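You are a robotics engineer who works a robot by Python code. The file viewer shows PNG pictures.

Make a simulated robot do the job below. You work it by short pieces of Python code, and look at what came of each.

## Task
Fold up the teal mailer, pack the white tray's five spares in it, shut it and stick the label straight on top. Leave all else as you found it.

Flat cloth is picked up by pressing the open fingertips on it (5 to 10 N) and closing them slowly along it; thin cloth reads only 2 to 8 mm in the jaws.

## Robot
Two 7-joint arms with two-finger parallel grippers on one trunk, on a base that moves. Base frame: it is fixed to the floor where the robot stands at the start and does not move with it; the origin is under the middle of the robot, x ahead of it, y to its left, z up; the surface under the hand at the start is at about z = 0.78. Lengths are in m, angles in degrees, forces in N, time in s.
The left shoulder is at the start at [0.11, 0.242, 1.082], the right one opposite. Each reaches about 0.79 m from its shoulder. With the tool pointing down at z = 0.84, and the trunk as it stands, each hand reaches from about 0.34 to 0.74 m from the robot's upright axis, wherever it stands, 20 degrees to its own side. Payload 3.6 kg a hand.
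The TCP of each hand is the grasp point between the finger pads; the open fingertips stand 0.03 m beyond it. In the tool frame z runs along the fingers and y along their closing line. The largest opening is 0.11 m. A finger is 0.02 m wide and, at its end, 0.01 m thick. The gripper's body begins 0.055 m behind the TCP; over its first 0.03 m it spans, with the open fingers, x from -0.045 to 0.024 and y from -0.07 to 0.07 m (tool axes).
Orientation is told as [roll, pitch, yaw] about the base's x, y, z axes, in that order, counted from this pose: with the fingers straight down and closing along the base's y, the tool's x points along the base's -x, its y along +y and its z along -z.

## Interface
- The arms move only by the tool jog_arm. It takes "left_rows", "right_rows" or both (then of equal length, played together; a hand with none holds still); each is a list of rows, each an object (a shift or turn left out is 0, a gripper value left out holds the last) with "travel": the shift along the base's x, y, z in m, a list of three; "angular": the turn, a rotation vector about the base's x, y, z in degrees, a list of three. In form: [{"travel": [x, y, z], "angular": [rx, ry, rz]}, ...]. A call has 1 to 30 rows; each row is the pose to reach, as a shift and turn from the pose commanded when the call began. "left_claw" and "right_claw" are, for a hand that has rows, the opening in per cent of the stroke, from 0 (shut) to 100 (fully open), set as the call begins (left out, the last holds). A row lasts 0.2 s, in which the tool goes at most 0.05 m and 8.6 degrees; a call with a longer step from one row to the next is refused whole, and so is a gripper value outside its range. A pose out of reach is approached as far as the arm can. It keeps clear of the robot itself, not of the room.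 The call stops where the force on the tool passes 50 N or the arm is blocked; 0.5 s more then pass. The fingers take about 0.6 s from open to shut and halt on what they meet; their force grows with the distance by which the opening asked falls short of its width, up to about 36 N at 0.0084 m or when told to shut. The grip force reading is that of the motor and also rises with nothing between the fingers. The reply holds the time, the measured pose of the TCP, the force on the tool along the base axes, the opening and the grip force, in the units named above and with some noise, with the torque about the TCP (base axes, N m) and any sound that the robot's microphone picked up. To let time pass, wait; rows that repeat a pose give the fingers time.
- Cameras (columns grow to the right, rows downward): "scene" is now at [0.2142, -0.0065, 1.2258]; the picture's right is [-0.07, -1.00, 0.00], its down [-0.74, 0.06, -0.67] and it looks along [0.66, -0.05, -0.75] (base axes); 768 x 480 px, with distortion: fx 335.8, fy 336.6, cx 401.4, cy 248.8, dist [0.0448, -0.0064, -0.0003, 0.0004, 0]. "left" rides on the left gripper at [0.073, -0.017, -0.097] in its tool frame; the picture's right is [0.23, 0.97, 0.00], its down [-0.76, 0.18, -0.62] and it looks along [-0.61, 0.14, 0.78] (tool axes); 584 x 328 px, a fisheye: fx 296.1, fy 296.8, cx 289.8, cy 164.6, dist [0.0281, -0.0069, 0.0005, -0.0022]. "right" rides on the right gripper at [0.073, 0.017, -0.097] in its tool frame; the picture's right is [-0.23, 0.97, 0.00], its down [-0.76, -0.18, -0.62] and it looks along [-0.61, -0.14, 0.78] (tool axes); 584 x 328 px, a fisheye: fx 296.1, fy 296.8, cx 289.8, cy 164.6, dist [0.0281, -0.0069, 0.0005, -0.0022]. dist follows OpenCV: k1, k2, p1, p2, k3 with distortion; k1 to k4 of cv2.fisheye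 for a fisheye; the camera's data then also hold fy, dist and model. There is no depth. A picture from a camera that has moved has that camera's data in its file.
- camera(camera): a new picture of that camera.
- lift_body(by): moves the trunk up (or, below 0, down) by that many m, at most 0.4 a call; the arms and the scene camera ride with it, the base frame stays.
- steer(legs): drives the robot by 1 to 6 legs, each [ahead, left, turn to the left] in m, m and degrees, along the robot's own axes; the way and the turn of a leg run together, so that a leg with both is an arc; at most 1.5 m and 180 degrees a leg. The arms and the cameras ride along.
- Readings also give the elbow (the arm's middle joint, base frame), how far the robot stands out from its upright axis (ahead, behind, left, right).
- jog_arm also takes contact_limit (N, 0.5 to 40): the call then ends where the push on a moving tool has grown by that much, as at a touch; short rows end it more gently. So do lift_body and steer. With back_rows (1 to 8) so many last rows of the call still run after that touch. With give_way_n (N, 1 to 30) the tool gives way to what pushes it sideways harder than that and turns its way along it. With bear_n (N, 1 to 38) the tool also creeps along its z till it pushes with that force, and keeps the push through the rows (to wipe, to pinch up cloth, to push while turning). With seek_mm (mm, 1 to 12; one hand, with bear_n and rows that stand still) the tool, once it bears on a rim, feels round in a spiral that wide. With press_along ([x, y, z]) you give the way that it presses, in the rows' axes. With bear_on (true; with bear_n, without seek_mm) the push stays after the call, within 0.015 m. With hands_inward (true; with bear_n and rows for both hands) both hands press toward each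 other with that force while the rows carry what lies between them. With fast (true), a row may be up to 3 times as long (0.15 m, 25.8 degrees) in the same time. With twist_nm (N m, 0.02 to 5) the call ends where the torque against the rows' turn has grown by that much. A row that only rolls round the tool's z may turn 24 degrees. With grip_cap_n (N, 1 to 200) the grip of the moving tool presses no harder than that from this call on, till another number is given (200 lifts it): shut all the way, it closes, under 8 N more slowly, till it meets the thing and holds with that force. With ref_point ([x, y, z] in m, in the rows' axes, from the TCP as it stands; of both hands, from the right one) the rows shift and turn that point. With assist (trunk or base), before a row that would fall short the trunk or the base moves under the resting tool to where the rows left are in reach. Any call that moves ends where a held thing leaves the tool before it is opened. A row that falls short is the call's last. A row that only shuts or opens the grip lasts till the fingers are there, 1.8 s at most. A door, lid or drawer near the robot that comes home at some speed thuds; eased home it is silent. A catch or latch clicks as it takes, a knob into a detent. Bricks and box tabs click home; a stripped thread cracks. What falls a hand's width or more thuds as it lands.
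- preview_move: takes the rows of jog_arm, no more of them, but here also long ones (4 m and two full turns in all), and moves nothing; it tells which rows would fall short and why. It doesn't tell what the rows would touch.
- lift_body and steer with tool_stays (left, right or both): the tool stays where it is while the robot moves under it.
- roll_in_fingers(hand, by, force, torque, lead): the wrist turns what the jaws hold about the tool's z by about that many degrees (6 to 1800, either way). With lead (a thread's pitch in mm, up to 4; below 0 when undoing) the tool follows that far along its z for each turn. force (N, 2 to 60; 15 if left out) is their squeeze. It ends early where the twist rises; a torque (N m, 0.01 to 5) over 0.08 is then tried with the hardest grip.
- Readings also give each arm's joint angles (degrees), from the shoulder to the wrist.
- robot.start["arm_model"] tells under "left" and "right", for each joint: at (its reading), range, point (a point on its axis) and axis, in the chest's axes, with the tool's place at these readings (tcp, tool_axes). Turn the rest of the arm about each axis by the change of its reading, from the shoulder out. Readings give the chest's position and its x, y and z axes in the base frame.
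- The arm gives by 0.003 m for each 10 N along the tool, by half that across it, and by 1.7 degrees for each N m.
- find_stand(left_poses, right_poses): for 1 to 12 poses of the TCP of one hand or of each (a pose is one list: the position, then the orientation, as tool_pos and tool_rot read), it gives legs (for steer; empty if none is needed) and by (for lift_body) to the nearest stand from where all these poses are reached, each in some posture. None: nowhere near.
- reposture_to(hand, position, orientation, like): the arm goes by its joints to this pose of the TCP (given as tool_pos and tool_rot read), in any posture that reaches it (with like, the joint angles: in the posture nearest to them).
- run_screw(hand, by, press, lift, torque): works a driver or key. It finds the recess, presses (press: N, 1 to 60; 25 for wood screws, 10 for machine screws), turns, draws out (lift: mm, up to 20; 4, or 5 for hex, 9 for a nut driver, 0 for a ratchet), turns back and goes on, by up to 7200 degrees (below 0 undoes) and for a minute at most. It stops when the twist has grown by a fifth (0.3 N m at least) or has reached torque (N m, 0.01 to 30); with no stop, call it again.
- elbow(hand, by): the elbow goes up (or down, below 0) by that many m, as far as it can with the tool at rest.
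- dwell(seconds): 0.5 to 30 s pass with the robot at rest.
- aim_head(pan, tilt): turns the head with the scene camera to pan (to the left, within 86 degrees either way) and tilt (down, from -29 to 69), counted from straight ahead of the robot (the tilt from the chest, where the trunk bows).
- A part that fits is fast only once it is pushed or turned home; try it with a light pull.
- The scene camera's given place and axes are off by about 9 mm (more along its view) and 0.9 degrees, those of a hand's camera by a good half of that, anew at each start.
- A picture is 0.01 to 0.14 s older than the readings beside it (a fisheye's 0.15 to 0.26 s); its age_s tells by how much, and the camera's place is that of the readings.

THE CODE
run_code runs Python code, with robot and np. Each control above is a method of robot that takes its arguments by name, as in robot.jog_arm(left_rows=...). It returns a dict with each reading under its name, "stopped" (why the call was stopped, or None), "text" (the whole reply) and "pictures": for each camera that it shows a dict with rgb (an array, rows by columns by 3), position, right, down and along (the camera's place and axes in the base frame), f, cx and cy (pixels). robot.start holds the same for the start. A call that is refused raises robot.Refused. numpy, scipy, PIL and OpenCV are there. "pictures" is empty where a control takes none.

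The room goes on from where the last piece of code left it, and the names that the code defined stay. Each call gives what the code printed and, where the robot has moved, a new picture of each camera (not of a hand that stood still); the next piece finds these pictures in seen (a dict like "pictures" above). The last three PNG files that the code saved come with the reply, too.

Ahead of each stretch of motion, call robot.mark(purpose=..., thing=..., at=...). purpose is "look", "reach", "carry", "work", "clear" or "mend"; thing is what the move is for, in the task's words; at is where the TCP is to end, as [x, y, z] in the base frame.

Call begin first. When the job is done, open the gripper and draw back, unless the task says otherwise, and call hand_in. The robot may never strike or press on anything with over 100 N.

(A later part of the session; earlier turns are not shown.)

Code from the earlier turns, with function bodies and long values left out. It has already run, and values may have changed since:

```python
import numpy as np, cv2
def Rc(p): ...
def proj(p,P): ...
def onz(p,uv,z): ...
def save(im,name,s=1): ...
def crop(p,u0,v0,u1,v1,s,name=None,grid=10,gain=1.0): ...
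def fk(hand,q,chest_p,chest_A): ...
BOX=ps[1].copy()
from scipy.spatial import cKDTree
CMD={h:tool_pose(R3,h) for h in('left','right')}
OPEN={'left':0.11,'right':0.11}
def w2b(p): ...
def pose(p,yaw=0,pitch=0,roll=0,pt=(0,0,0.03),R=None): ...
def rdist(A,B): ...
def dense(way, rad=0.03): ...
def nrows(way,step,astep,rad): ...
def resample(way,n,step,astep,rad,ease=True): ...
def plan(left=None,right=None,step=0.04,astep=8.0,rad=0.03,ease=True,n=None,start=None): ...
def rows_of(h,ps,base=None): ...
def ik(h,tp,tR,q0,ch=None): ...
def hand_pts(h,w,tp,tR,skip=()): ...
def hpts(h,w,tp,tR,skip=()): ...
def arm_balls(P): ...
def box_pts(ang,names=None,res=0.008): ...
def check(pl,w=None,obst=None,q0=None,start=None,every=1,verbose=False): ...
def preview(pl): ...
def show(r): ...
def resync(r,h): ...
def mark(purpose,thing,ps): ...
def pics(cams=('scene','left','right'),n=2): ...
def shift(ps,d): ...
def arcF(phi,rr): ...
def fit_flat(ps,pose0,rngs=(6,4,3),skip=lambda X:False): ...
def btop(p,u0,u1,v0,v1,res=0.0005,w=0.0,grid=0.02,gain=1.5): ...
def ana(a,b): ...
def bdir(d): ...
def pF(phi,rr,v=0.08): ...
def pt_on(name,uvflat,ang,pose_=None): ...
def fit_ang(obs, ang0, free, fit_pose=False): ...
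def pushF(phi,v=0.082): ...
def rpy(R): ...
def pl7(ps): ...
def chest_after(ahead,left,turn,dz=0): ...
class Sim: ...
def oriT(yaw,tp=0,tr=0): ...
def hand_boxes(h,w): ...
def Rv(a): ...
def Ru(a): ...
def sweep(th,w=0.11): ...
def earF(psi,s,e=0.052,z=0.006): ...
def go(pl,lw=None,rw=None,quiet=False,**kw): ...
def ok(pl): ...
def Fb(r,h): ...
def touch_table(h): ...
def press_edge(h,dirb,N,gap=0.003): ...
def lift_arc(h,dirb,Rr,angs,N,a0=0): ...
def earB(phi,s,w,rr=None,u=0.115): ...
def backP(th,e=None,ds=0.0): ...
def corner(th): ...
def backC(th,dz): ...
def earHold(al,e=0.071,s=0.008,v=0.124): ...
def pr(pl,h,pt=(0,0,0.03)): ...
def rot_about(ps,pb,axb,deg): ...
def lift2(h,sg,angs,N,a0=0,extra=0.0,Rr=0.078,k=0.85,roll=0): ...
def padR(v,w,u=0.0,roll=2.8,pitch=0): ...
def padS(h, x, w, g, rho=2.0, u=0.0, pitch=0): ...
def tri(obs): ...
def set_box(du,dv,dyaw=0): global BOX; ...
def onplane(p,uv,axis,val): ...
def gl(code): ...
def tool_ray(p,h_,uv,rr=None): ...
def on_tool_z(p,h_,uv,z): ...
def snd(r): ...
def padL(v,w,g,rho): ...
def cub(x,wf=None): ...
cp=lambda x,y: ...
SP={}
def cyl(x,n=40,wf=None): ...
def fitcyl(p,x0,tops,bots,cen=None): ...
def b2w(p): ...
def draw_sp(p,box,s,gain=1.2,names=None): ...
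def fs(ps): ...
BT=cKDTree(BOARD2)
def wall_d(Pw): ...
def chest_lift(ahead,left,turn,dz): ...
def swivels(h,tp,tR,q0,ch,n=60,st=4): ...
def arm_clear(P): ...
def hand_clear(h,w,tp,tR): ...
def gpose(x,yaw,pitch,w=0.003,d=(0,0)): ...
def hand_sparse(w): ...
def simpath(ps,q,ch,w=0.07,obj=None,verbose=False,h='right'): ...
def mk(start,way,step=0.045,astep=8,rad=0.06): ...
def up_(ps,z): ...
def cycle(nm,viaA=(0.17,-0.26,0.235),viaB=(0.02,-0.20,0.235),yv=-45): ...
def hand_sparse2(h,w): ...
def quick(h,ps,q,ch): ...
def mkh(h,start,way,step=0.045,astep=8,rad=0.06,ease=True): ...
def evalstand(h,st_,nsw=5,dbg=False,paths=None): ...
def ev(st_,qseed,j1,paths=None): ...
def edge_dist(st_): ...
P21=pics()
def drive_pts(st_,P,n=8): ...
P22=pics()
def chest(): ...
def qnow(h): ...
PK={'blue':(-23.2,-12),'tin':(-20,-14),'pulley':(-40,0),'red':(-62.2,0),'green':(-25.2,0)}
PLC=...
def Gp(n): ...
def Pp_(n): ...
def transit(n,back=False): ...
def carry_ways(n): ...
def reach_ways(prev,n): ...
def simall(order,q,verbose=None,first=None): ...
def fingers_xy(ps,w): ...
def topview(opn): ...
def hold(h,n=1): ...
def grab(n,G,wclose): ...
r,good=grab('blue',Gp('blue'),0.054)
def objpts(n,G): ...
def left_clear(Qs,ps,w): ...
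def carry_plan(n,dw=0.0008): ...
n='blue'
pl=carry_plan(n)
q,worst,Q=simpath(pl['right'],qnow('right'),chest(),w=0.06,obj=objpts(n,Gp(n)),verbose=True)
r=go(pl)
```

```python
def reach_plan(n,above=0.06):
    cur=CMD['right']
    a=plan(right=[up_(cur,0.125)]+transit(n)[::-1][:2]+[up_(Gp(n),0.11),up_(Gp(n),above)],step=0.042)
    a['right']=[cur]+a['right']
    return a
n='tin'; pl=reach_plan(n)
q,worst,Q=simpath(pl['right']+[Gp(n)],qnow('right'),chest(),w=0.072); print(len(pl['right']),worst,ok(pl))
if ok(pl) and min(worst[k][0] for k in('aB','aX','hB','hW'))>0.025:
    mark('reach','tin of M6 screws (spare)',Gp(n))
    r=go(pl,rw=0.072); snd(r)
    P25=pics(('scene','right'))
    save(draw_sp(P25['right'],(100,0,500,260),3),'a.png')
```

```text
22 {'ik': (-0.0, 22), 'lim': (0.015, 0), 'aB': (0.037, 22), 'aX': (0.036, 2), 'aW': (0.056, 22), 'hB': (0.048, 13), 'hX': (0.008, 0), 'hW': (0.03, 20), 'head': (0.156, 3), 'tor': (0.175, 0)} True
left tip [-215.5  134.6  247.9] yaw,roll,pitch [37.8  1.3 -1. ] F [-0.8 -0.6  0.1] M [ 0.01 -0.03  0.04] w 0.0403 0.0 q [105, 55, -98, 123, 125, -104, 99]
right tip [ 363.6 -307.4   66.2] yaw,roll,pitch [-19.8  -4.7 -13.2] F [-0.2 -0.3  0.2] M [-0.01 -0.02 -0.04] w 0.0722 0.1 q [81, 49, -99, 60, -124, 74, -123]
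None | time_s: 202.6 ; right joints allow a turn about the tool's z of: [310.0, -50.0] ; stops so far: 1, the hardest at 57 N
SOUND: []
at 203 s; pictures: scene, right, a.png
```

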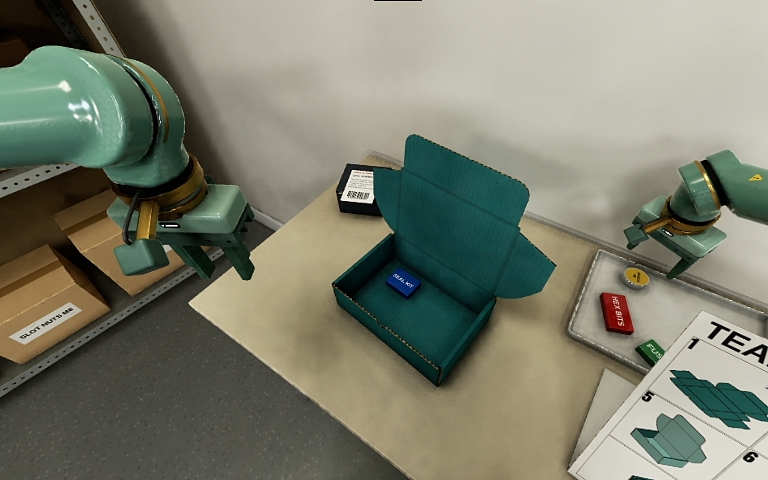

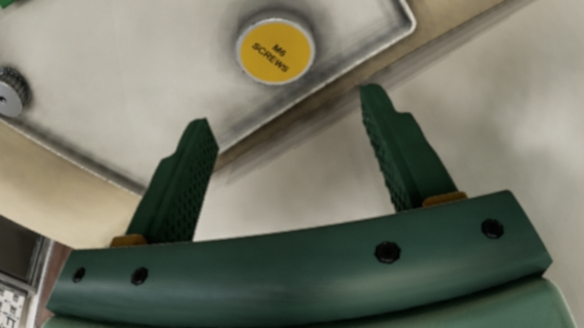

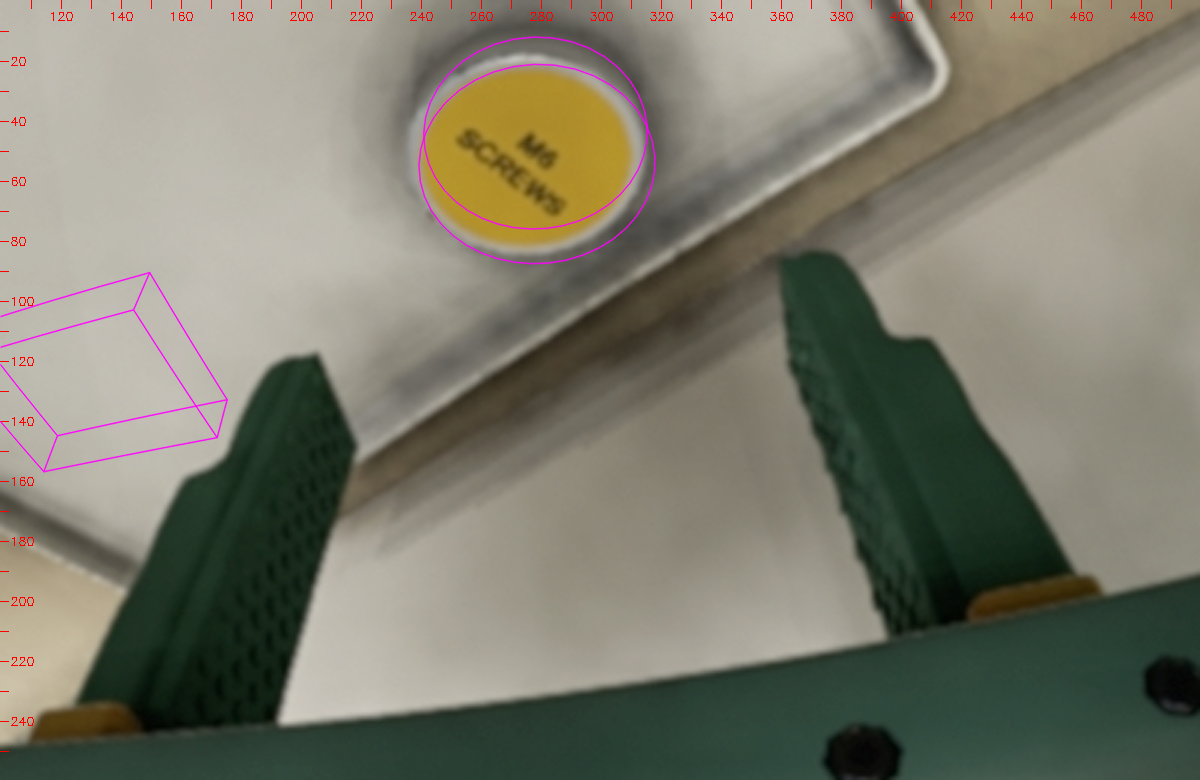

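```python
def ycent(p,box):
    u0,v0,u1,v1=box; im=p['rgb'][v0:v1,u0:u1].astype(float); m=((im[...,0]-im[...,2])>60)&(im[...,0]>110)
    import scipy.ndimage as ndi
    m=ndi.binary_fill_holes(ndi.binary_closing(m,iterations=2)); yy,xx=np.nonzero(m); return np.array([xx.mean()+u0,yy.mean()+v0]),len(xx)
c1,_=ycent(P25['right'],(230,10,325,95)); c2,_=ycent(P25['scene'],(618,260,656,294)); c3,_=ycent(P22['right'],(280,188,318,218)); c4,_=ycent(P21['scene'],(505,172,536,194))
print(c1,c2,c3,c4)
for p,c in[(P25['right'],c1),(P25['scene'],c2),(P22['right'],c3),(P21['scene'],c4)]: print(w2b(onz(p,c,BOX[2]+0.0137)).round(4))
for uv in[(410,28),(320,86),(222,151)]: print(w2b(onz(P25['right'],uv,BOX[2]+0.008)).round(4),w2b(onz(P25['right'],uv,BOX[2]+0.012)).round(4))
print(fingers_xy(Gp('tin'),0.072))
```

```text
[274.98095526  52.06136638] [636.26989619 276.07266436] [298.86423841 203.75827815] [521.11643836 181.12328767]
[[ 0.3576 -0.3067  0.0137]]
[[ 0.3612 -0.3076  0.0137]]
[[ 0.3622 -0.3073  0.0137]]
[[ 0.3611 -0.3073  0.0137]]
[[ 0.3894 -0.2271  0.008 ]] [[ 0.3867 -0.2278  0.012 ]]
[[ 0.4001 -0.2982  0.008 ]] [[ 0.3971 -0.2972  0.012 ]]
[[ 0.4121 -0.3986  0.008 ]] [[ 0.4088 -0.3951  0.012 ]]
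[array([[ 0.38290377, -0.27616817],
       [ 0.36466818, -0.26953095],
       [ 0.3684304 , -0.25919433],
       [ 0.386666  , -0.26583155]]), array([[ 0.35827832, -0.34382604],
       [ 0.34004273, -0.33718882],
       [ 0.33628051, -0.34752544],
       [ 0.3545161 , -0.35416265]])]
at 203 s; pictures: none, as the robot has not moved
```

```python
SP['tin'][:2]=[0.3595,-0.307]; PK['tin']=(-8,-14); PLC['tin']=(0.04,-0.052,0)
G=Gp('tin'); print(fingers_xy(G,0.072)[0].round(4))
pl=plan(right=[up_(G,0.004)],step=0.035); pl['right'].append(G)
q,worst,Q=simpath(pl['right'],qnow('right'),chest(),w=0.072); print(len(pl['right']),worst,ok(pl))
if ok(pl) and min(worst[k][0] for k in('aB','aX','hB','hW','aW'))>0.022:
    r=go(pl)
    if not r['stopped'] and abs(r['right_force'][2])<4:
        r=go(hold('right'),rw=0.041)
        pl=carry_plan('tin',dw=0.0)
        q,worst,Q=simpath(pl['right'],qnow('right'),chest(),w=0.048,obj=objpts('tin',G)); print(worst,left_clear(Q,pl['right'],0.06),ok(pl))
```

```text
[[ 0.3741 -0.2727]
 [ 0.3549 -0.27  ]
 [ 0.3564 -0.2591]
 [ 0.3756 -0.2618]]
3 {'ik': (-0.0, 2), 'lim': (0.038, 1), 'aB': (0.038, 2), 'aX': (0.189, 2), 'aW': (0.059, 0), 'hB': (0.14, 1), 'hX': (0.163, 0), 'hW': (0.033, 0), 'head': (0.213, 0), 'tor': (0.329, 2)} True
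left tip [-215.6  134.7  247.9] yaw,roll,pitch [37.8  1.3 -1. ] F [ 0.2  0.6 -0.1] M [0.03 0.01 0.03] w 0.0403 0.0 q [105, 55, -98, 123, 125, -104, 99]
right tip [ 363.2 -306.1    6.4] yaw,roll,pitch [ -8.4  -2.1 -13.7] F [-0.2  0.5  1. ] M [ 0.   -0.06  0.01] w 0.0722 0.0 q [73, 45, -97, 52, -120, 63, -134]
None | time_s: 203.6 ; right joints allow a turn about the tool's z of: [320.0, -40.0] ; stops so far: 1, the hardest at 57 N
left tip [-215.8  134.7  247.8] yaw,roll,pitch [37.8  1.3 -1. ] F [ 0.5 -0.5 -0.8] M [-0.01 -0.02 -0.03] w 0.0403 0.1 q [105, 55, -98, 123, 125, -104, 99]
right tip [ 357.9 -307.2    7. ] yaw,roll,pitch [ -7.3  -2.  -14.4] F [-0.6  0.7  1.5] M [-0.04 -0.03 -0.01] w 0.0468 21.5 q [73, 47, -98, 55, -121, 63, -132]
None | time_s: 204.5 ; right joints allow a turn about the tool's z of: [320.0, -40.0] ; stops so far: 1, the hardest at 57 N
{'ik': (-0.0, 22), 'lim': (0.018, 20), 'aB': (0.036, 22), 'aX': (0.032, 18), 'aW': (0.062, 1), 'hB': (0.06, 8), 'hX': (0.01, 21), 'hW': (0.036, 1), 'head': (0.178, 16), 'tor': (0.198, 12)} 0.15870848766095857 True
at 205 s; pictures: scene, right
```

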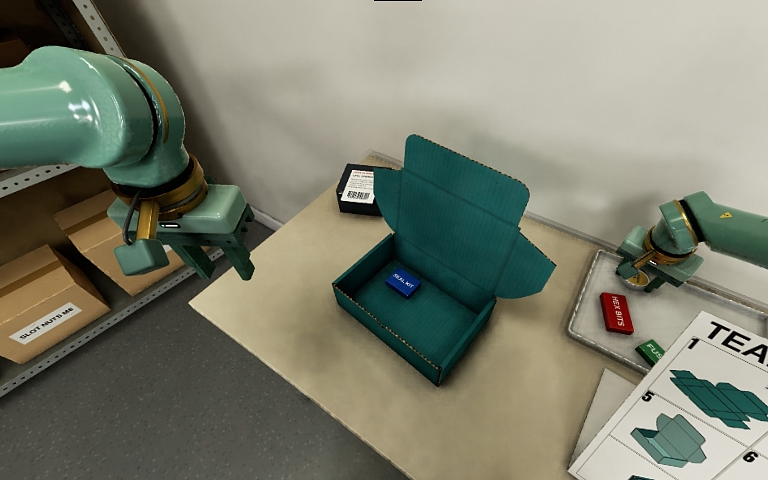

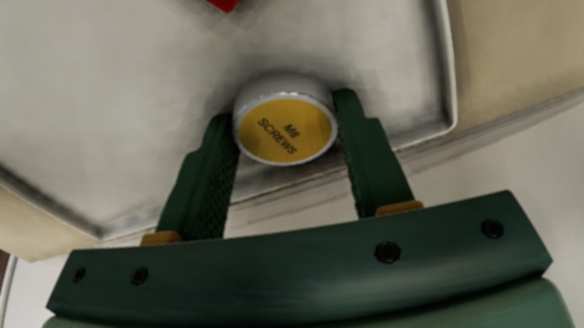

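```python
mark('carry','tin of M6 screws (spare)',pl['right'][-1])
r=go(pl); snd(r)
# next reach: pulley
PK['pulley']=(-55,0)
print([f.round(3).tolist() for f in fingers_xy(Gp('pulley'),0.062)])
pl=reach_plan('pulley')
q,worst,Q=simpath(pl['right']+[Gp('pulley')],qnow('right'),chest(),w=0.062); print(len(pl['right']),worst,ok(pl))
```

```text
left tip [-215.6  134.9  247.7] yaw,roll,pitch [37.8  1.3 -1. ] F [ 0.1  0.1 -0.5] M [ 0.01 -0.01  0.03] w 0.0403 0.1 q [105, 55, -98, 123, 125, -105, 99]
right tip [ 38.1 -52.9   5.9] yaw,roll,pitch [  0.4  -0.  -14.3] F [-0.3 -0.1 -0.9] M [0.03 0.   0.  ] w 0.0468 21.7 q [77, 14, -109, 84, -146, 86, -85]
None | time_s: 209.6 ; right joints allow a turn about the tool's z of: [270.0, -110.0] ; stops so far: 1, the hardest at 57 N
SOUND: []
[[[0.273, -0.49], [0.261, -0.473], [0.27, -0.467], [0.282, -0.483]], [[0.222, -0.525], [0.21, -0.509], [0.201, -0.515], [0.213, -0.532]]]
22 {'ik': (-0.0, 22), 'lim': (0.019, 0), 'aB': (0.032, 22), 'aX': (0.032, 1), 'aW': (0.15, 20), 'hB': (0.041, 15), 'hX': (0.01, 0), 'hW': (0.141, 20), 'head': (0.177, 3), 'tor': (0.211, 8)} True
at 210 s; pictures: scene, right
```

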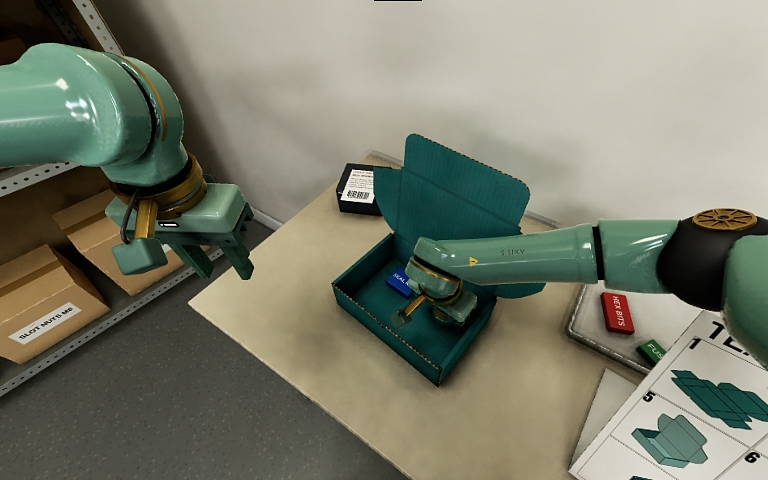

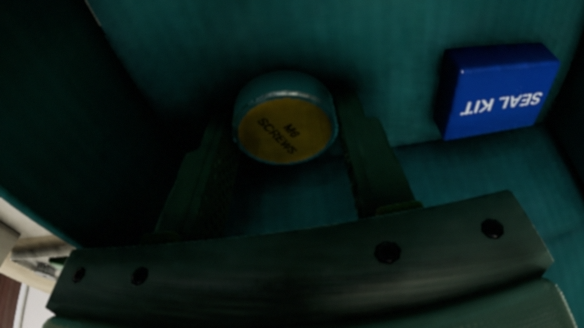

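```python
def drawpts(p,Pts,s=2,col=(255,0,255),gain=1.0):
    im=crop(p,0,0,p['rgb'].shape[1],p['rgb'].shape[0],s,grid=0,gain=gain)
    for uv in proj(p,Pts):
        if -50<uv[0]<900 and -50<uv[1]<600: cv2.circle(im,(int((uv[0]+.5)*s),int((uv[1]+.5)*s)),1,col,-1)
    return im
Bp=BT.data; Bw=w2b(Bp); print(Bw.min(0),Bw.max(0))
top=Bp[Bw[:,2]>Bw[:,2].max()-0.004]; print(w2b(top)[[0,-1]])
save(drawpts(P22['right'],Bp[::3]),'a.png'); save(drawpts(P21['scene'],Bp[::3]),'b.png')
```

```text
[-0.054     -0.7653625 -0.0027   ] [ 0.129375   -0.33194143  0.258     ]
[[ 0.102      -0.333       0.258     ]
 [ 0.11979195 -0.75529035  0.2573399 ]]
at 210 s; pictures: a.png, b.png
```

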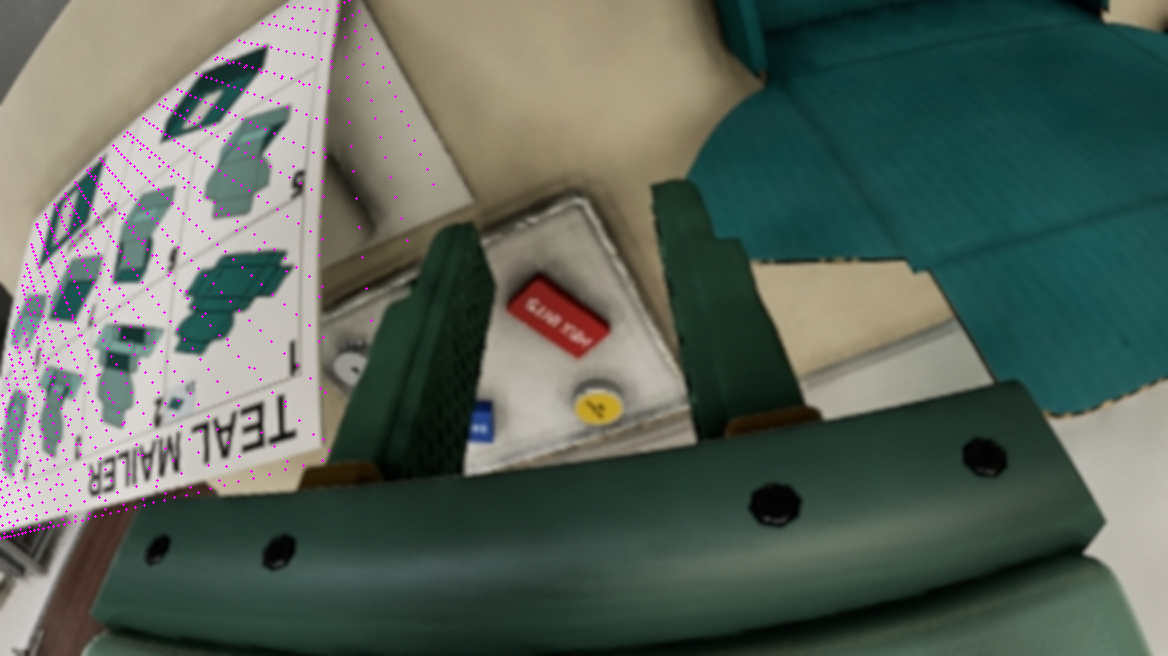

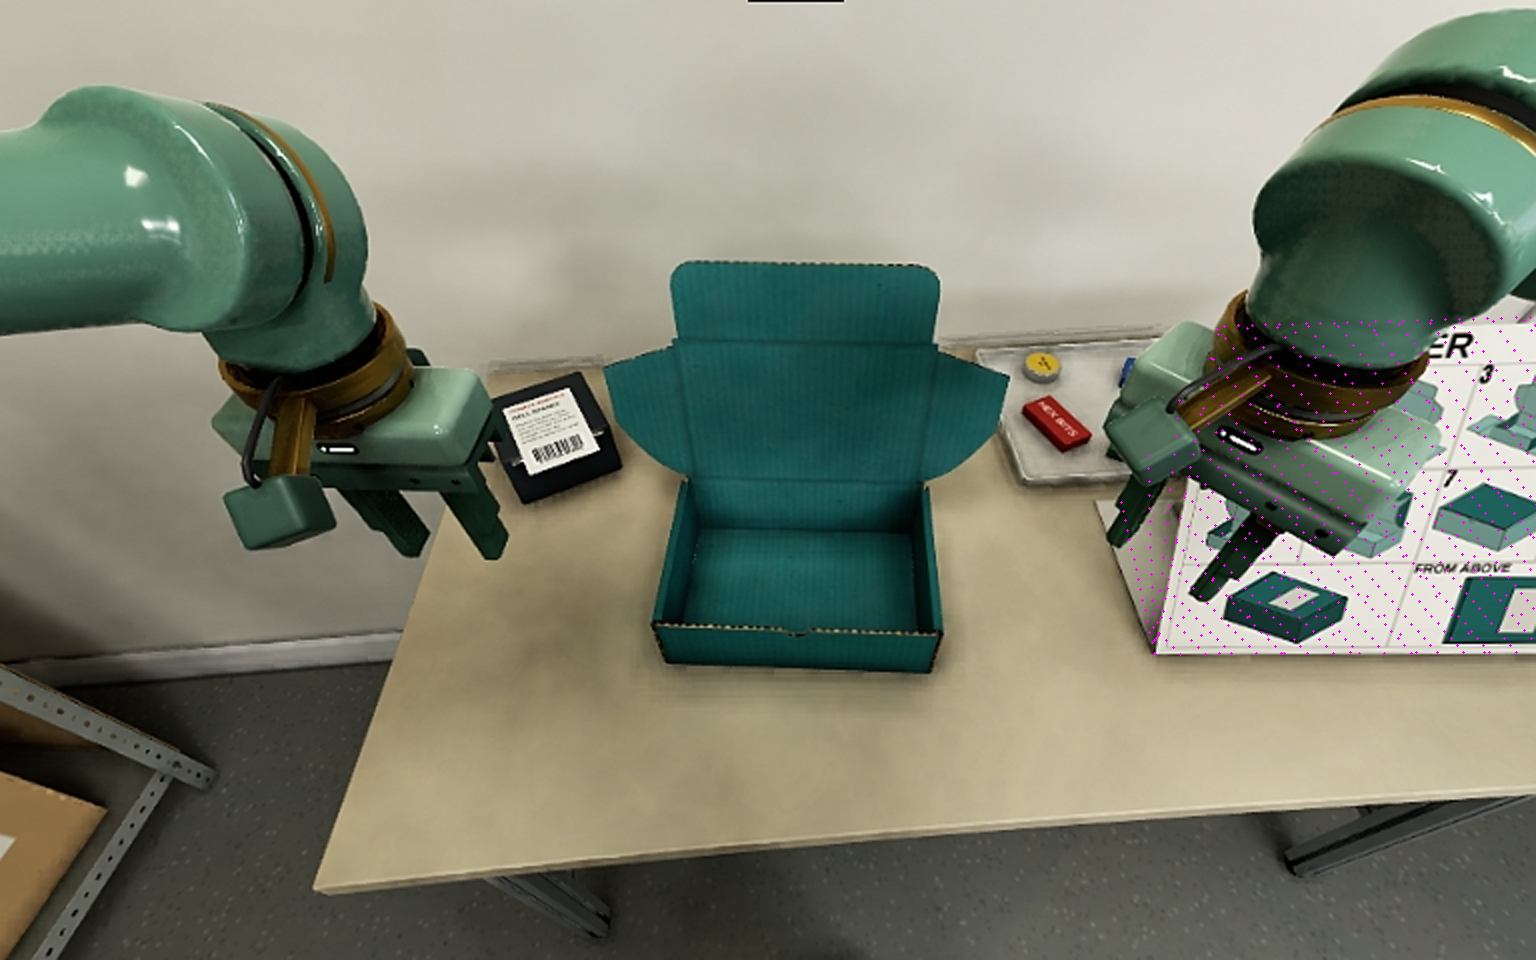

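```python
mark('reach','pulley (spare)',Gp('pulley'))
r=go(pl,rw=0.062); snd(r)
P26=pics(('scene','right'))
save(draw_sp(P26['right'],(100,0,500,260),3),'a.png')
```

```text
left tip [-215.5  134.6  247.9] yaw,roll,pitch [37.8  1.3 -1. ] F [ 0.2  0.4 -0.5] M [-0.02 -0.   -0.02] w 0.0403 0.1 q [105, 55, -98, 123, 126, -105, 99]
right tip [ 239.2 -499.5   63.2] yaw,roll,pitch [-54.5  -0.2   0.1] F [-0.  -0.5  0.1] M [ 0.01 -0.01 -0.02] w 0.062 0.1 q [74, 86, -99, 92, -113, 70, -98]
None | time_s: 214.8 ; right joints allow a turn about the tool's z of: [270.0, -70.0] ; stops so far: 1, the hardest at 57 N
SOUND: []
at 215 s; pictures: scene, right, a.png
```

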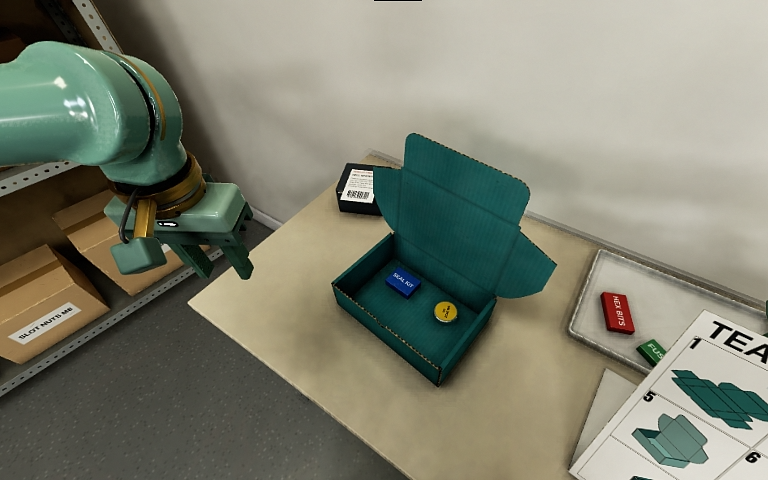

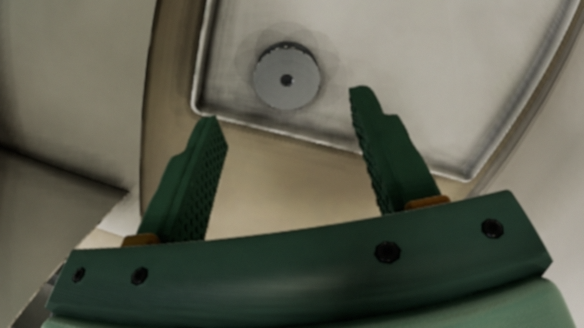

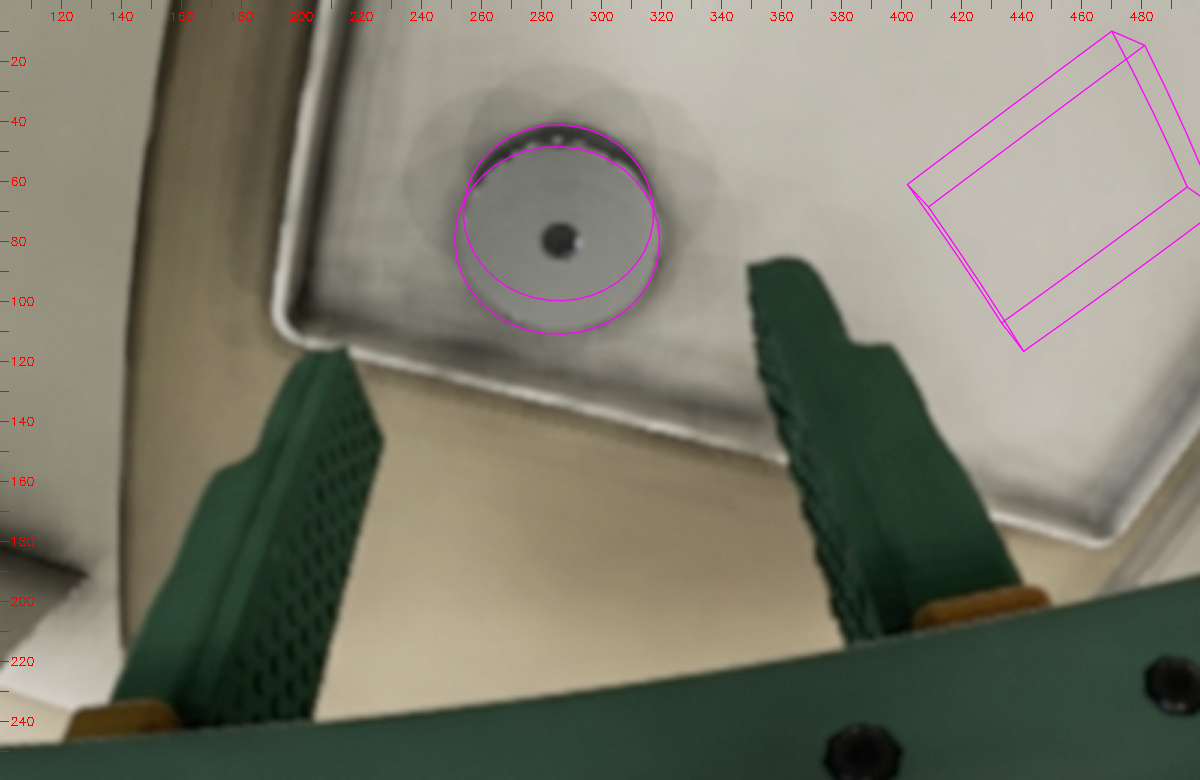

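```python
for uv in[(196,112),(192,100),(300,134),(206,10)]: print(w2b(onz(P26['right'],uv,BOX[2]+0.008)).round(4))
G=Gp('pulley'); PLC['pulley']=(0.003,-0.006,-75)
pl=plan(right=[up_(G,0.004)],step=0.035); pl['right'].append(G)
q,worst,Q=simpath(pl['right'],qnow('right'),chest(),w=0.062); print(len(pl['right']),worst,ok(pl))
if ok(pl) and min(worst[k][0] for k in('aB','aX','hB','hW','aW'))>0.018:
    r=go(pl)
    if not r['stopped'] and abs(r['right_force'][2])<4:
        r=go(hold('right'),rw=0.035)
        pl=carry_plan('pulley',dw=0.0)
        q,worst,Q=simpath(pl['right'],qnow('right'),chest(),w=0.042,obj=objpts('pulley',G)); print(worst,left_clear(Q,pl['right'],0.06),ok(pl))
```

```text
[[ 0.1932 -0.5473  0.008 ]]
[[ 0.1883 -0.539   0.008 ]]
[[ 0.2682 -0.5364  0.008 ]]
[[ 0.1812 -0.4764  0.008 ]]
3 {'ik': (-0.0, 2), 'lim': (0.045, 2), 'aB': (0.03, 2), 'aX': (0.295, 2), 'aW': (0.15, 0), 'hB': (0.103, 0), 'hX': (0.246, 0), 'hW': (0.141, 0), 'head': (0.225, 0), 'tor': (0.373, 1)} True
left tip [-215.7  134.5  248. ] yaw,roll,pitch [37.7  1.3 -1. ] F [-0.1 -0.1 -0.6] M [-0.   -0.01  0.03] w 0.0403 0.0 q [105, 55, -98, 123, 126, -105, 99]
right tip [ 239.3 -499.7    5.6] yaw,roll,pitch [-54.4  -0.   -0.1] F [ 0.7 -0.6  0.6] M [-0.01 -0.04  0.01] w 0.062 0.0 q [67, 80, -101, 85, -108, 59, -95]
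None | time_s: 215.7 ; right joints allow a turn about the tool's z of: [260.0, -70.0] ; stops so far: 1, the hardest at 57 N
left tip [-215.7  134.7  247.8] yaw,roll,pitch [37.8  1.2 -0.9] F [ 0.7 -0.5  0.1] M [-0.06 -0.02  0.  ] w 0.0403 0.0 q [105, 55, -98, 123, 126, -105, 99]
right tip [ 241.9 -500.5    2. ] yaw,roll,pitch [-55.1  -0.1  -0.1] F [ 0.9 -0.   1.8] M [ 0.04 -0.    0.02] w 0.0392 17.9 q [67, 80, -101, 84, -107, 58, -95]
None | time_s: 216.6 ; right joints allow a turn about the tool's z of: [260.0, -70.0] ; stops so far: 1, the hardest at 57 N
{'ik': (-0.0, 23), 'lim': (0.019, 23), 'aB': (0.026, 20), 'aX': (0.022, 19), 'aW': (0.15, 0), 'hB': (0.039, 6), 'hX': (0.016, 14), 'hW': (0.141, 0), 'head': (0.181, 18), 'tor': (0.215, 13)} 0.1410830648719262 True
at 217 s; pictures: scene, right
```

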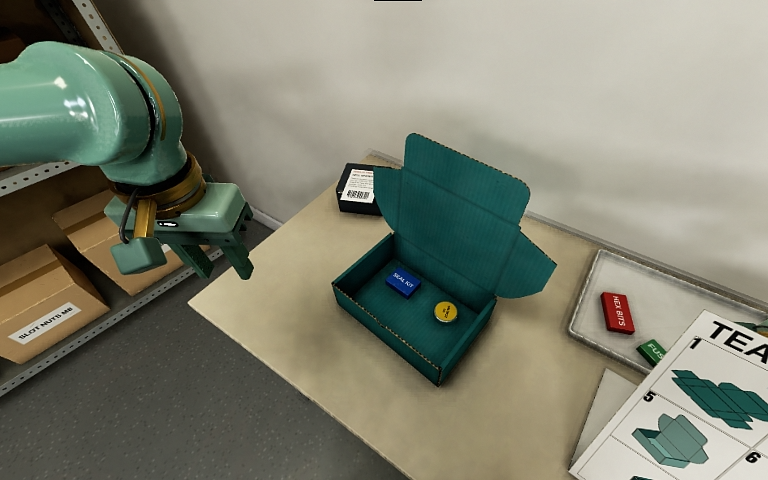

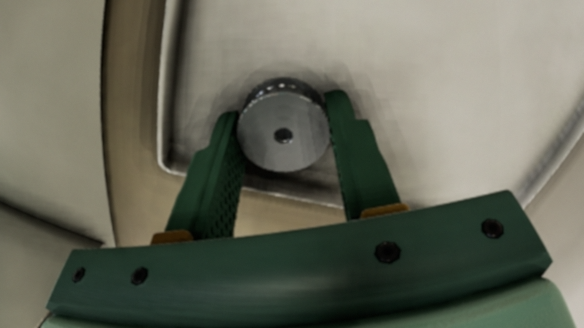

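```python
def transit(n,back=False):
    yw=PK[n][0]; pt=PK[n][1]
    return [up_(Gp(n),0.09),gpose((0.19,-0.26),-40 if yw>-45 else yw,pt*0.5,w=0.23),gpose((0.012,-0.208),-45,pt*0.5,w=0.235)]
pl=carry_plan('pulley',dw=0.0)
q,worst,Q=simpath(pl['right'],qnow('right'),chest(),w=0.042,obj=objpts('pulley',G)); print(worst,left_clear(Q,pl['right'],0.06),ok(pl))
if ok(pl) and worst['hX'][0]>0.012 and worst['aX'][0]>0.015 and worst['aB'][0]>0.02 and worst['hB'][0]>0.025:
    mark('carry','pulley (spare)',pl['right'][-1])
    r=go(pl); snd(r)
    pl=reach_plan('red')
    q,worst,Q=simpath(pl['right']+[Gp('red')],qnow('right'),chest(),w=0.098); print(len(pl['right']),worst,ok(pl))
```

```text
{'ik': (-0.0, 24), 'lim': (0.016, 13), 'aB': (0.026, 21), 'aX': (0.022, 20), 'aW': (0.15, 0), 'hB': (0.039, 6), 'hX': (0.021, 24), 'hW': (0.141, 0), 'head': (0.181, 19), 'tor': (0.198, 13)} 0.1412611959625251 True
left tip [-215.7  134.8  247.8] yaw,roll,pitch [37.8  1.2 -0.9] F [ 0.  -0.3 -0.5] M [0.   0.   0.01] w 0.0403 0.1 q [105, 55, -98, 123, 126, -105, 99]
right tip [ 3.9 -5.5  1.5] yaw,roll,pitch [-75.1   0.1   0. ] F [ 0.   0.4 -1.1] M [-0.02  0.03 -0.02] w 0.0392 18.7 q [68, 8, -92, 68, -140, 89, -28]
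None | time_s: 221.9 ; right joints allow a turn about the tool's z of: [210.0, -150.0] ; stops so far: 1, the hardest at 57 N
SOUND: []
20 {'ik': (-0.0, 20), 'lim': (0.016, 9), 'aB': (0.031, 0), 'aX': (0.02, 2), 'aW': (0.114, 18), 'hB': (0.041, 13), 'hX': (0.017, 0), 'hW': (0.105, 20), 'head': (0.179, 3), 'tor': (0.199, 9)} True
at 222 s; pictures: scene, right
```

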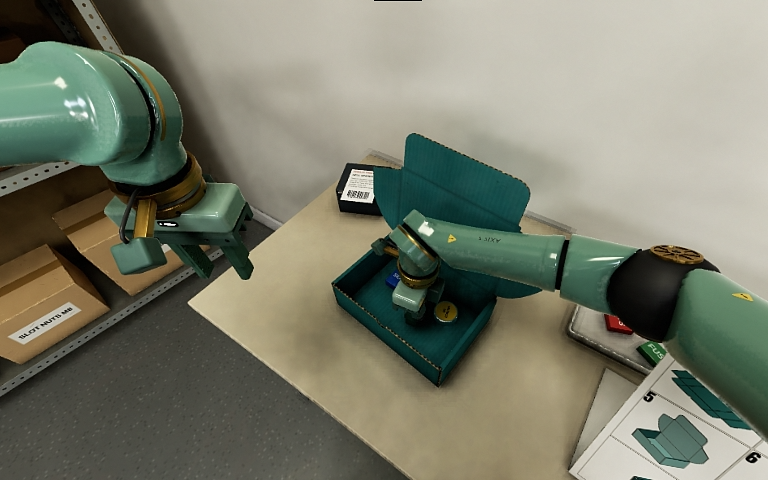

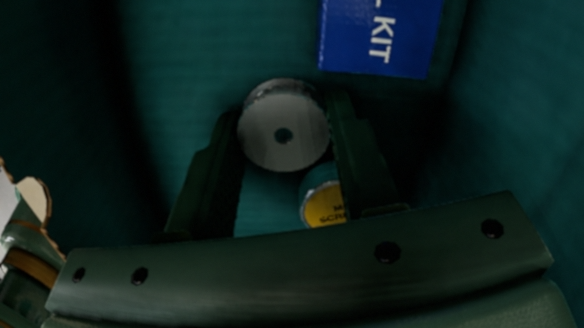

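```python
mark('reach','box of hex bits (spare)',Gp('red'))
r=go(pl,rw=0.098); snd(r)
P27=pics(('scene','right'))
save(draw_sp(P27['right'],(100,0,500,260),3),'a.png')
```

```text
left tip [-215.6  134.7  247.9] yaw,roll,pitch [37.8  1.2 -0.9] F [ 1.  -1.1  0. ] M [ 0.06  0.02 -0.03] w 0.0403 0.0 q [106, 55, -98, 123, 126, -105, 99]
right tip [ 254.3 -306.4   61.7] yaw,roll,pitch [-62.6  -0.1   0. ] F [-0.7  0.2 -0.4] M [-0.01  0.01  0.03] w 0.0981 0.0 q [76, 60, -92, 83, -122, 82, -77]
None | time_s: 226.9 ; right joints allow a turn about the tool's z of: [270.0, -100.0] ; stops so far: 1, the hardest at 57 N
SOUND: []
at 227 s; pictures: scene, right, a.png
```

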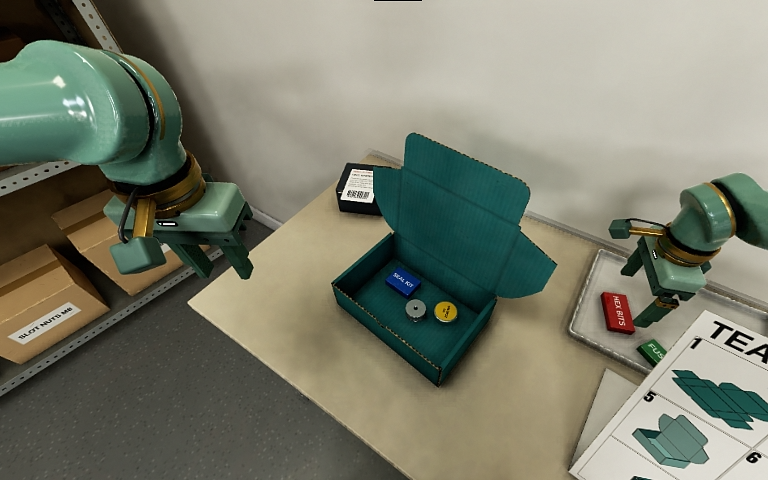

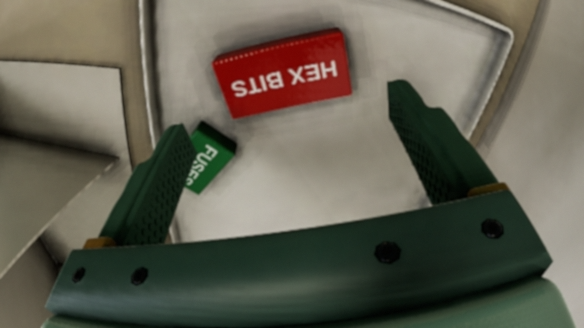

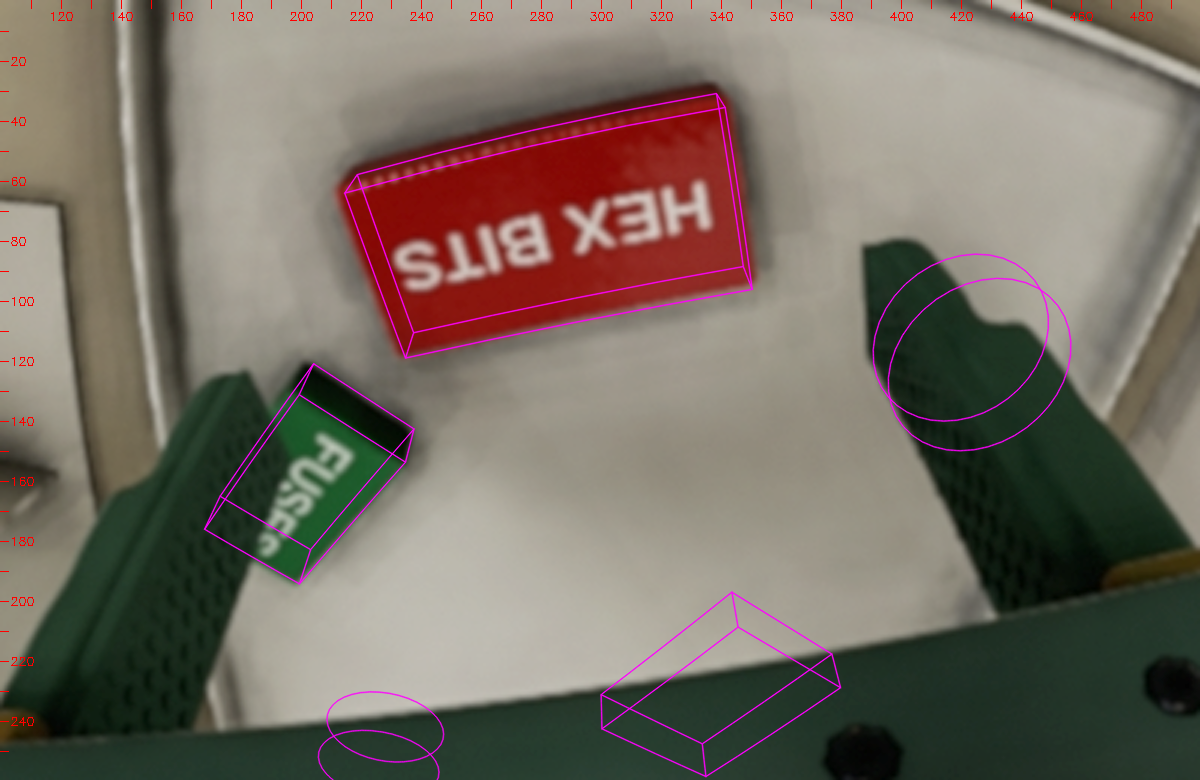

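```python
def pick_and_carry(n,thing,wopen,wclose,wexp):
    global pl,r
    G=Gp(n); pl=plan(right=[up_(G,0.004)],step=0.035); pl['right'].append(G)
    q,worst,Q=simpath(pl['right'],qnow('right'),chest(),w=wopen); print(len(pl['right']),worst)
    if not(ok(pl) and min(worst[k][0] for k in('aB','aX','hB','hW','aW'))>0.015): return False
    r=go(pl)
    if r['stopped'] or abs(r['right_force'][2])>4: return False
    r=go(hold('right'),rw=wclose)
    if abs(r['right_grip_width']-wexp)>0.004 or r['right_grasp_force']<12: return False
    pl=carry_plan(n,dw=0.0)
    q,worst,Q=simpath(pl['right'],qnow('right'),chest(),w=round(wexp,3),obj=objpts(n,G)); lc=left_clear(Q,pl['right'],wexp); print(worst,lc)
    if not(ok(pl) and worst['hX'][0]>0.008 and worst['aX'][0]>0.015 and worst['aB'][0]>0.015 and worst['hB'][0]>0.015 and lc>0.025): return False
    mark('carry',thing,pl['right'][-1])
    r=go(pl); snd(r); return not r['stopped']
print(pick_and_carry('red','box of hex bits (spare)',0.098,0.072,0.0785))
```

```text
3 {'ik': (-0.0, 2), 'lim': (0.043, 0), 'aB': (0.033, 2), 'aX': (0.149, 2), 'aW': (0.114, 0), 'hB': (0.096, 0), 'hX': (0.124, 0), 'hW': (0.105, 2), 'head': (0.22, 0), 'tor': (0.344, 2)}
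left tip [-215.6  134.7  247.9] yaw,roll,pitch [37.8  1.2 -0.9] F [-0.2 -0.3 -0.4] M [ 0.01 -0.02  0.  ] w 0.0403 0.1 q [106, 55, -98, 123, 126, -105, 99]
right tip [ 255.9 -306.4    1.4] yaw,roll,pitch [-62.6  -0.2   0.1] F [-0.   0.6  0.9] M [ 0.05 -0.01  0.  ] w 0.0981 0.0 q [69, 55, -92, 74, -120, 74, -77]
None | time_s: 227.9 ; right joints allow a turn about the tool's z of: [270.0, -100.0] ; stops so far: 1, the hardest at 57 N
left tip [-215.6  134.7  247.8] yaw,roll,pitch [37.8  1.2 -0.9] F [-0.2 -0.6 -0.1] M [ 0.03  0.   -0.01] w 0.0403 0.1 q [106, 55, -98, 123, 126, -105, 99]
right tip [ 255.9 -306.2    1.7] yaw,roll,pitch [-62.6  -0.    0.1] F [ 0.8 -0.1  1.7] M [ 0.07 -0.03  0.01] w 0.0791 28.2 q [69, 55, -92, 74, -120, 74, -77]
None | time_s: 229.0 ; right joints allow a turn about the tool's z of: [270.0, -100.0] ; stops so far: 1, the hardest at 57 N
{'ik': (-0.0, 22), 'lim': (0.016, 10), 'aB': (0.045, 0), 'aX': (0.046, 18), 'aW': (0.114, 0), 'hB': (0.046, 6), 'hX': (0.017, 22), 'hW': (0.105, 0), 'head': (0.158, 17), 'tor': (0.18, 22)} 0.07200878855996434
left tip [-215.7  134.9  247.8] yaw,roll,pitch [37.8  1.2 -0.9] F [ 0.1 -0.8  1.1] M [-0.01 -0.02 -0.01] w 0.0403 0.0 q [106, 55, -98, 123, 126, -105, 99]
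right tip [-38.4  46.5   1.8] yaw,roll,pitch [-0.3 -0.1  0. ] F [-0.7 -0.3  1. ] M [-0.08  0.01 -0.02] w 0.0791 29.0 q [74, -6, -103, 53, -126, 82, -99]
None | time_s: 233.9 ; right joints allow a turn about the tool's z of: [280.0, -70.0] ; stops so far: 1, the hardest at 57 N
SOUND: []
True
at 234 s; pictures: scene, right
```

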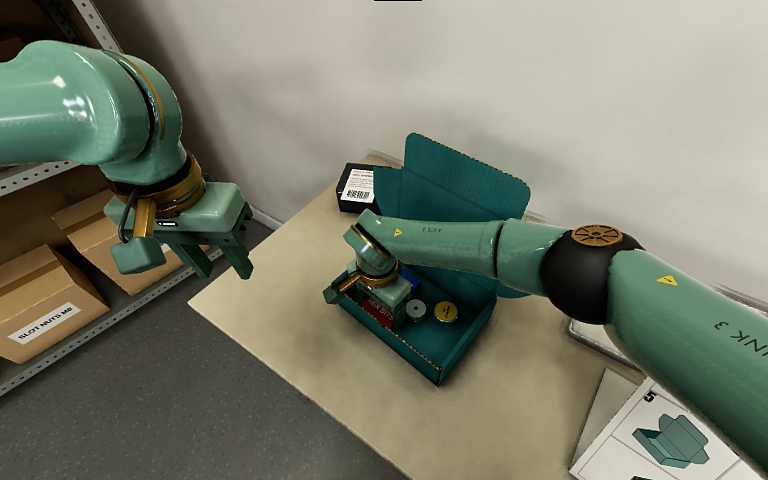

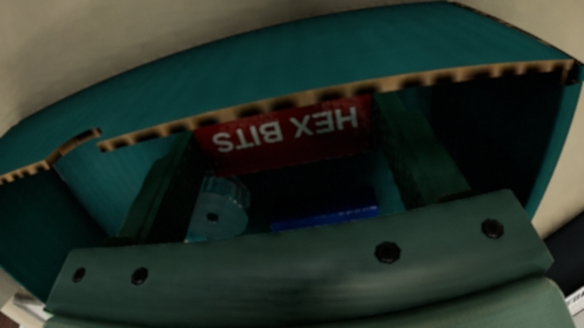

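```python
for pt_ in (0,4,7,10):
    PK['green']=(-25.2,pt_)
    pl=reach_plan('green'); q,worst,Q=simpath(pl['right']+[Gp('green')],qnow('right'),chest(),w=0.088)
    a=plan(right=carry_ways('green'),start={'right':Gp('green')}); q2,w2,Q2=simpath(a['right'],q,chest(),w=0.055,obj=objpts('green',Gp('green')))
    print(pt_,{k:worst[k] for k in('ik','lim','aB','aX','hB','hX')},{k:w2[k] for k in('ik','lim','aB','aX','hB','hX')})
print([f.round(3).tolist() for f in fingers_xy(Gp('green'),0.088)])
```

```text
0 {'ik': (-0.0, 22), 'lim': (0.017, 11), 'aB': (0.025, 22), 'aX': (0.047, 2), 'hB': (0.014, 19), 'hX': (0.014, 1)} {'ik': (-0.0, 20), 'lim': (0.016, 11), 'aB': (0.031, 20), 'aX': (0.048, 18), 'hB': (0.021, 0), 'hX': (0.011, 20)}
4 {'ik': (-0.0, 22), 'lim': (0.016, 10), 'aB': (0.031, 22), 'aX': (0.047, 2), 'hB': (0.019, 19), 'hX': (0.014, 1)} {'ik': (-0.0, 20), 'lim': (0.016, 11), 'aB': (0.024, 20), 'aX': (0.04, 18), 'hB': (0.023, 2), 'hX': (0.01, 20)}
7 {'ik': (-0.0, 22), 'lim': (0.016, 10), 'aB': (0.034, 22), 'aX': (0.047, 2), 'hB': (0.026, 19), 'hX': (0.014, 1)} {'ik': (-0.0, 20), 'lim': (0.016, 11), 'aB': (0.02, 20), 'aX': (0.035, 20), 'hB': (0.026, 2), 'hX': (0.009, 20)}
10 {'ik': (-0.0, 22), 'lim': (0.016, 10), 'aB': (0.037, 22), 'aX': (0.047, 2), 'hB': (0.034, 19), 'hX': (0.014, 1)} {'ik': (-0.0, 20), 'lim': (0.016, 11), 'aB': (0.016, 20), 'aX': (0.028, 18), 'hB': (0.032, 2), 'hX': (0.008, 20)}
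[[[0.236, -0.352], [0.218, -0.344], [0.223, -0.334], [0.241, -0.342]], [[0.198, -0.432], [0.181, -0.423], [0.176, -0.433], [0.194, -0.442]]]
at 234 s; pictures: none, as the robot has not moved
```

```python
PK['green']=(-25.2,5)
SPg=SP['green'].copy()
def Gp(n):
    if n=='green':
        a=np.radians(SP[n][2]); d=0.0045*np.array([np.sin(a),-np.cos(a)])+0.001*np.array([np.cos(a),np.sin(a)])
        return gpose(SP[n],*PK[n],d=d)
    return gpose(SP[n],*PK[n])
_tr=transit
def transit(n,back=False):
    a=_tr(n)
    if n=='green': a[0]=shift(Gp(n),(0.025,0.005,0.09)); a[1]=gpose((0.2,-0.262),-42,2,w=0.23)
    return a
cur=CMD['right']; G=Gp('green')
pl=plan(right=[up_(cur,0.125)]+transit('green')[::-1][:2]+[shift(G,(0.028,0.005,0.11)),shift(G,(0.012,0.002,0.06))],step=0.042); pl['right']=[cur]+pl['right']
q,worst,Q=simpath(pl['right']+[up_(G,0.02),G],qnow('right'),chest(),w=0.088); print(len(pl['right']),worst,ok(pl),left_clear(Q,pl['right'],0.088))
print([f.round(3).tolist() for f in fingers_xy(G,0.068)])
if ok(pl) and min(worst[k][0] for k in('aB','aX','hB'))>0.024:
    mark('reach','box of fuses (spare)',G)
    r=go(pl,rw=0.088); snd(r)
    P28=pics(('scene','right'))
    save(draw_sp(P28['right'],(100,0,500,260),3),'a.png')
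```

```text
22 {'ik': (-0.0, 23), 'lim': (0.016, 10), 'aB': (0.033, 23), 'aX': (0.047, 2), 'aW': (0.125, 19), 'hB': (0.038, 22), 'hX': (0.014, 1), 'hW': (0.133, 19), 'head': (0.157, 3), 'tor': (0.18, 0)} True 0.0703156661074538
[[[0.236, -0.362], [0.218, -0.354], [0.223, -0.344], [0.241, -0.352]], [[0.207, -0.424], [0.189, -0.415], [0.185, -0.425], [0.203, -0.434]]]
left tip [-215.6  134.6  247.8] yaw,roll,pitch [37.8  1.2 -0.9] F [ 0.1  0.2 -0.3] M [ 0.02  0.01 -0.01] w 0.0403 0.1 q [106, 55, -98, 123, 126, -105, 99]
right tip [ 225.3 -386.3   62.9] yaw,roll,pitch [-25.5   2.2   4.5] F [ 0.1 -0.2  0. ] M [ 0.01 -0.   -0.01] w 0.088 0.1 q [76, 74, -96, 92, -113, 77, -119]
None | time_s: 239.6 ; right joints allow a turn about the tool's z of: [290.0, -50.0] ; stops so far: 1, the hardest at 57 N
SOUND: []
at 240 s; pictures: scene, right, a.png
```

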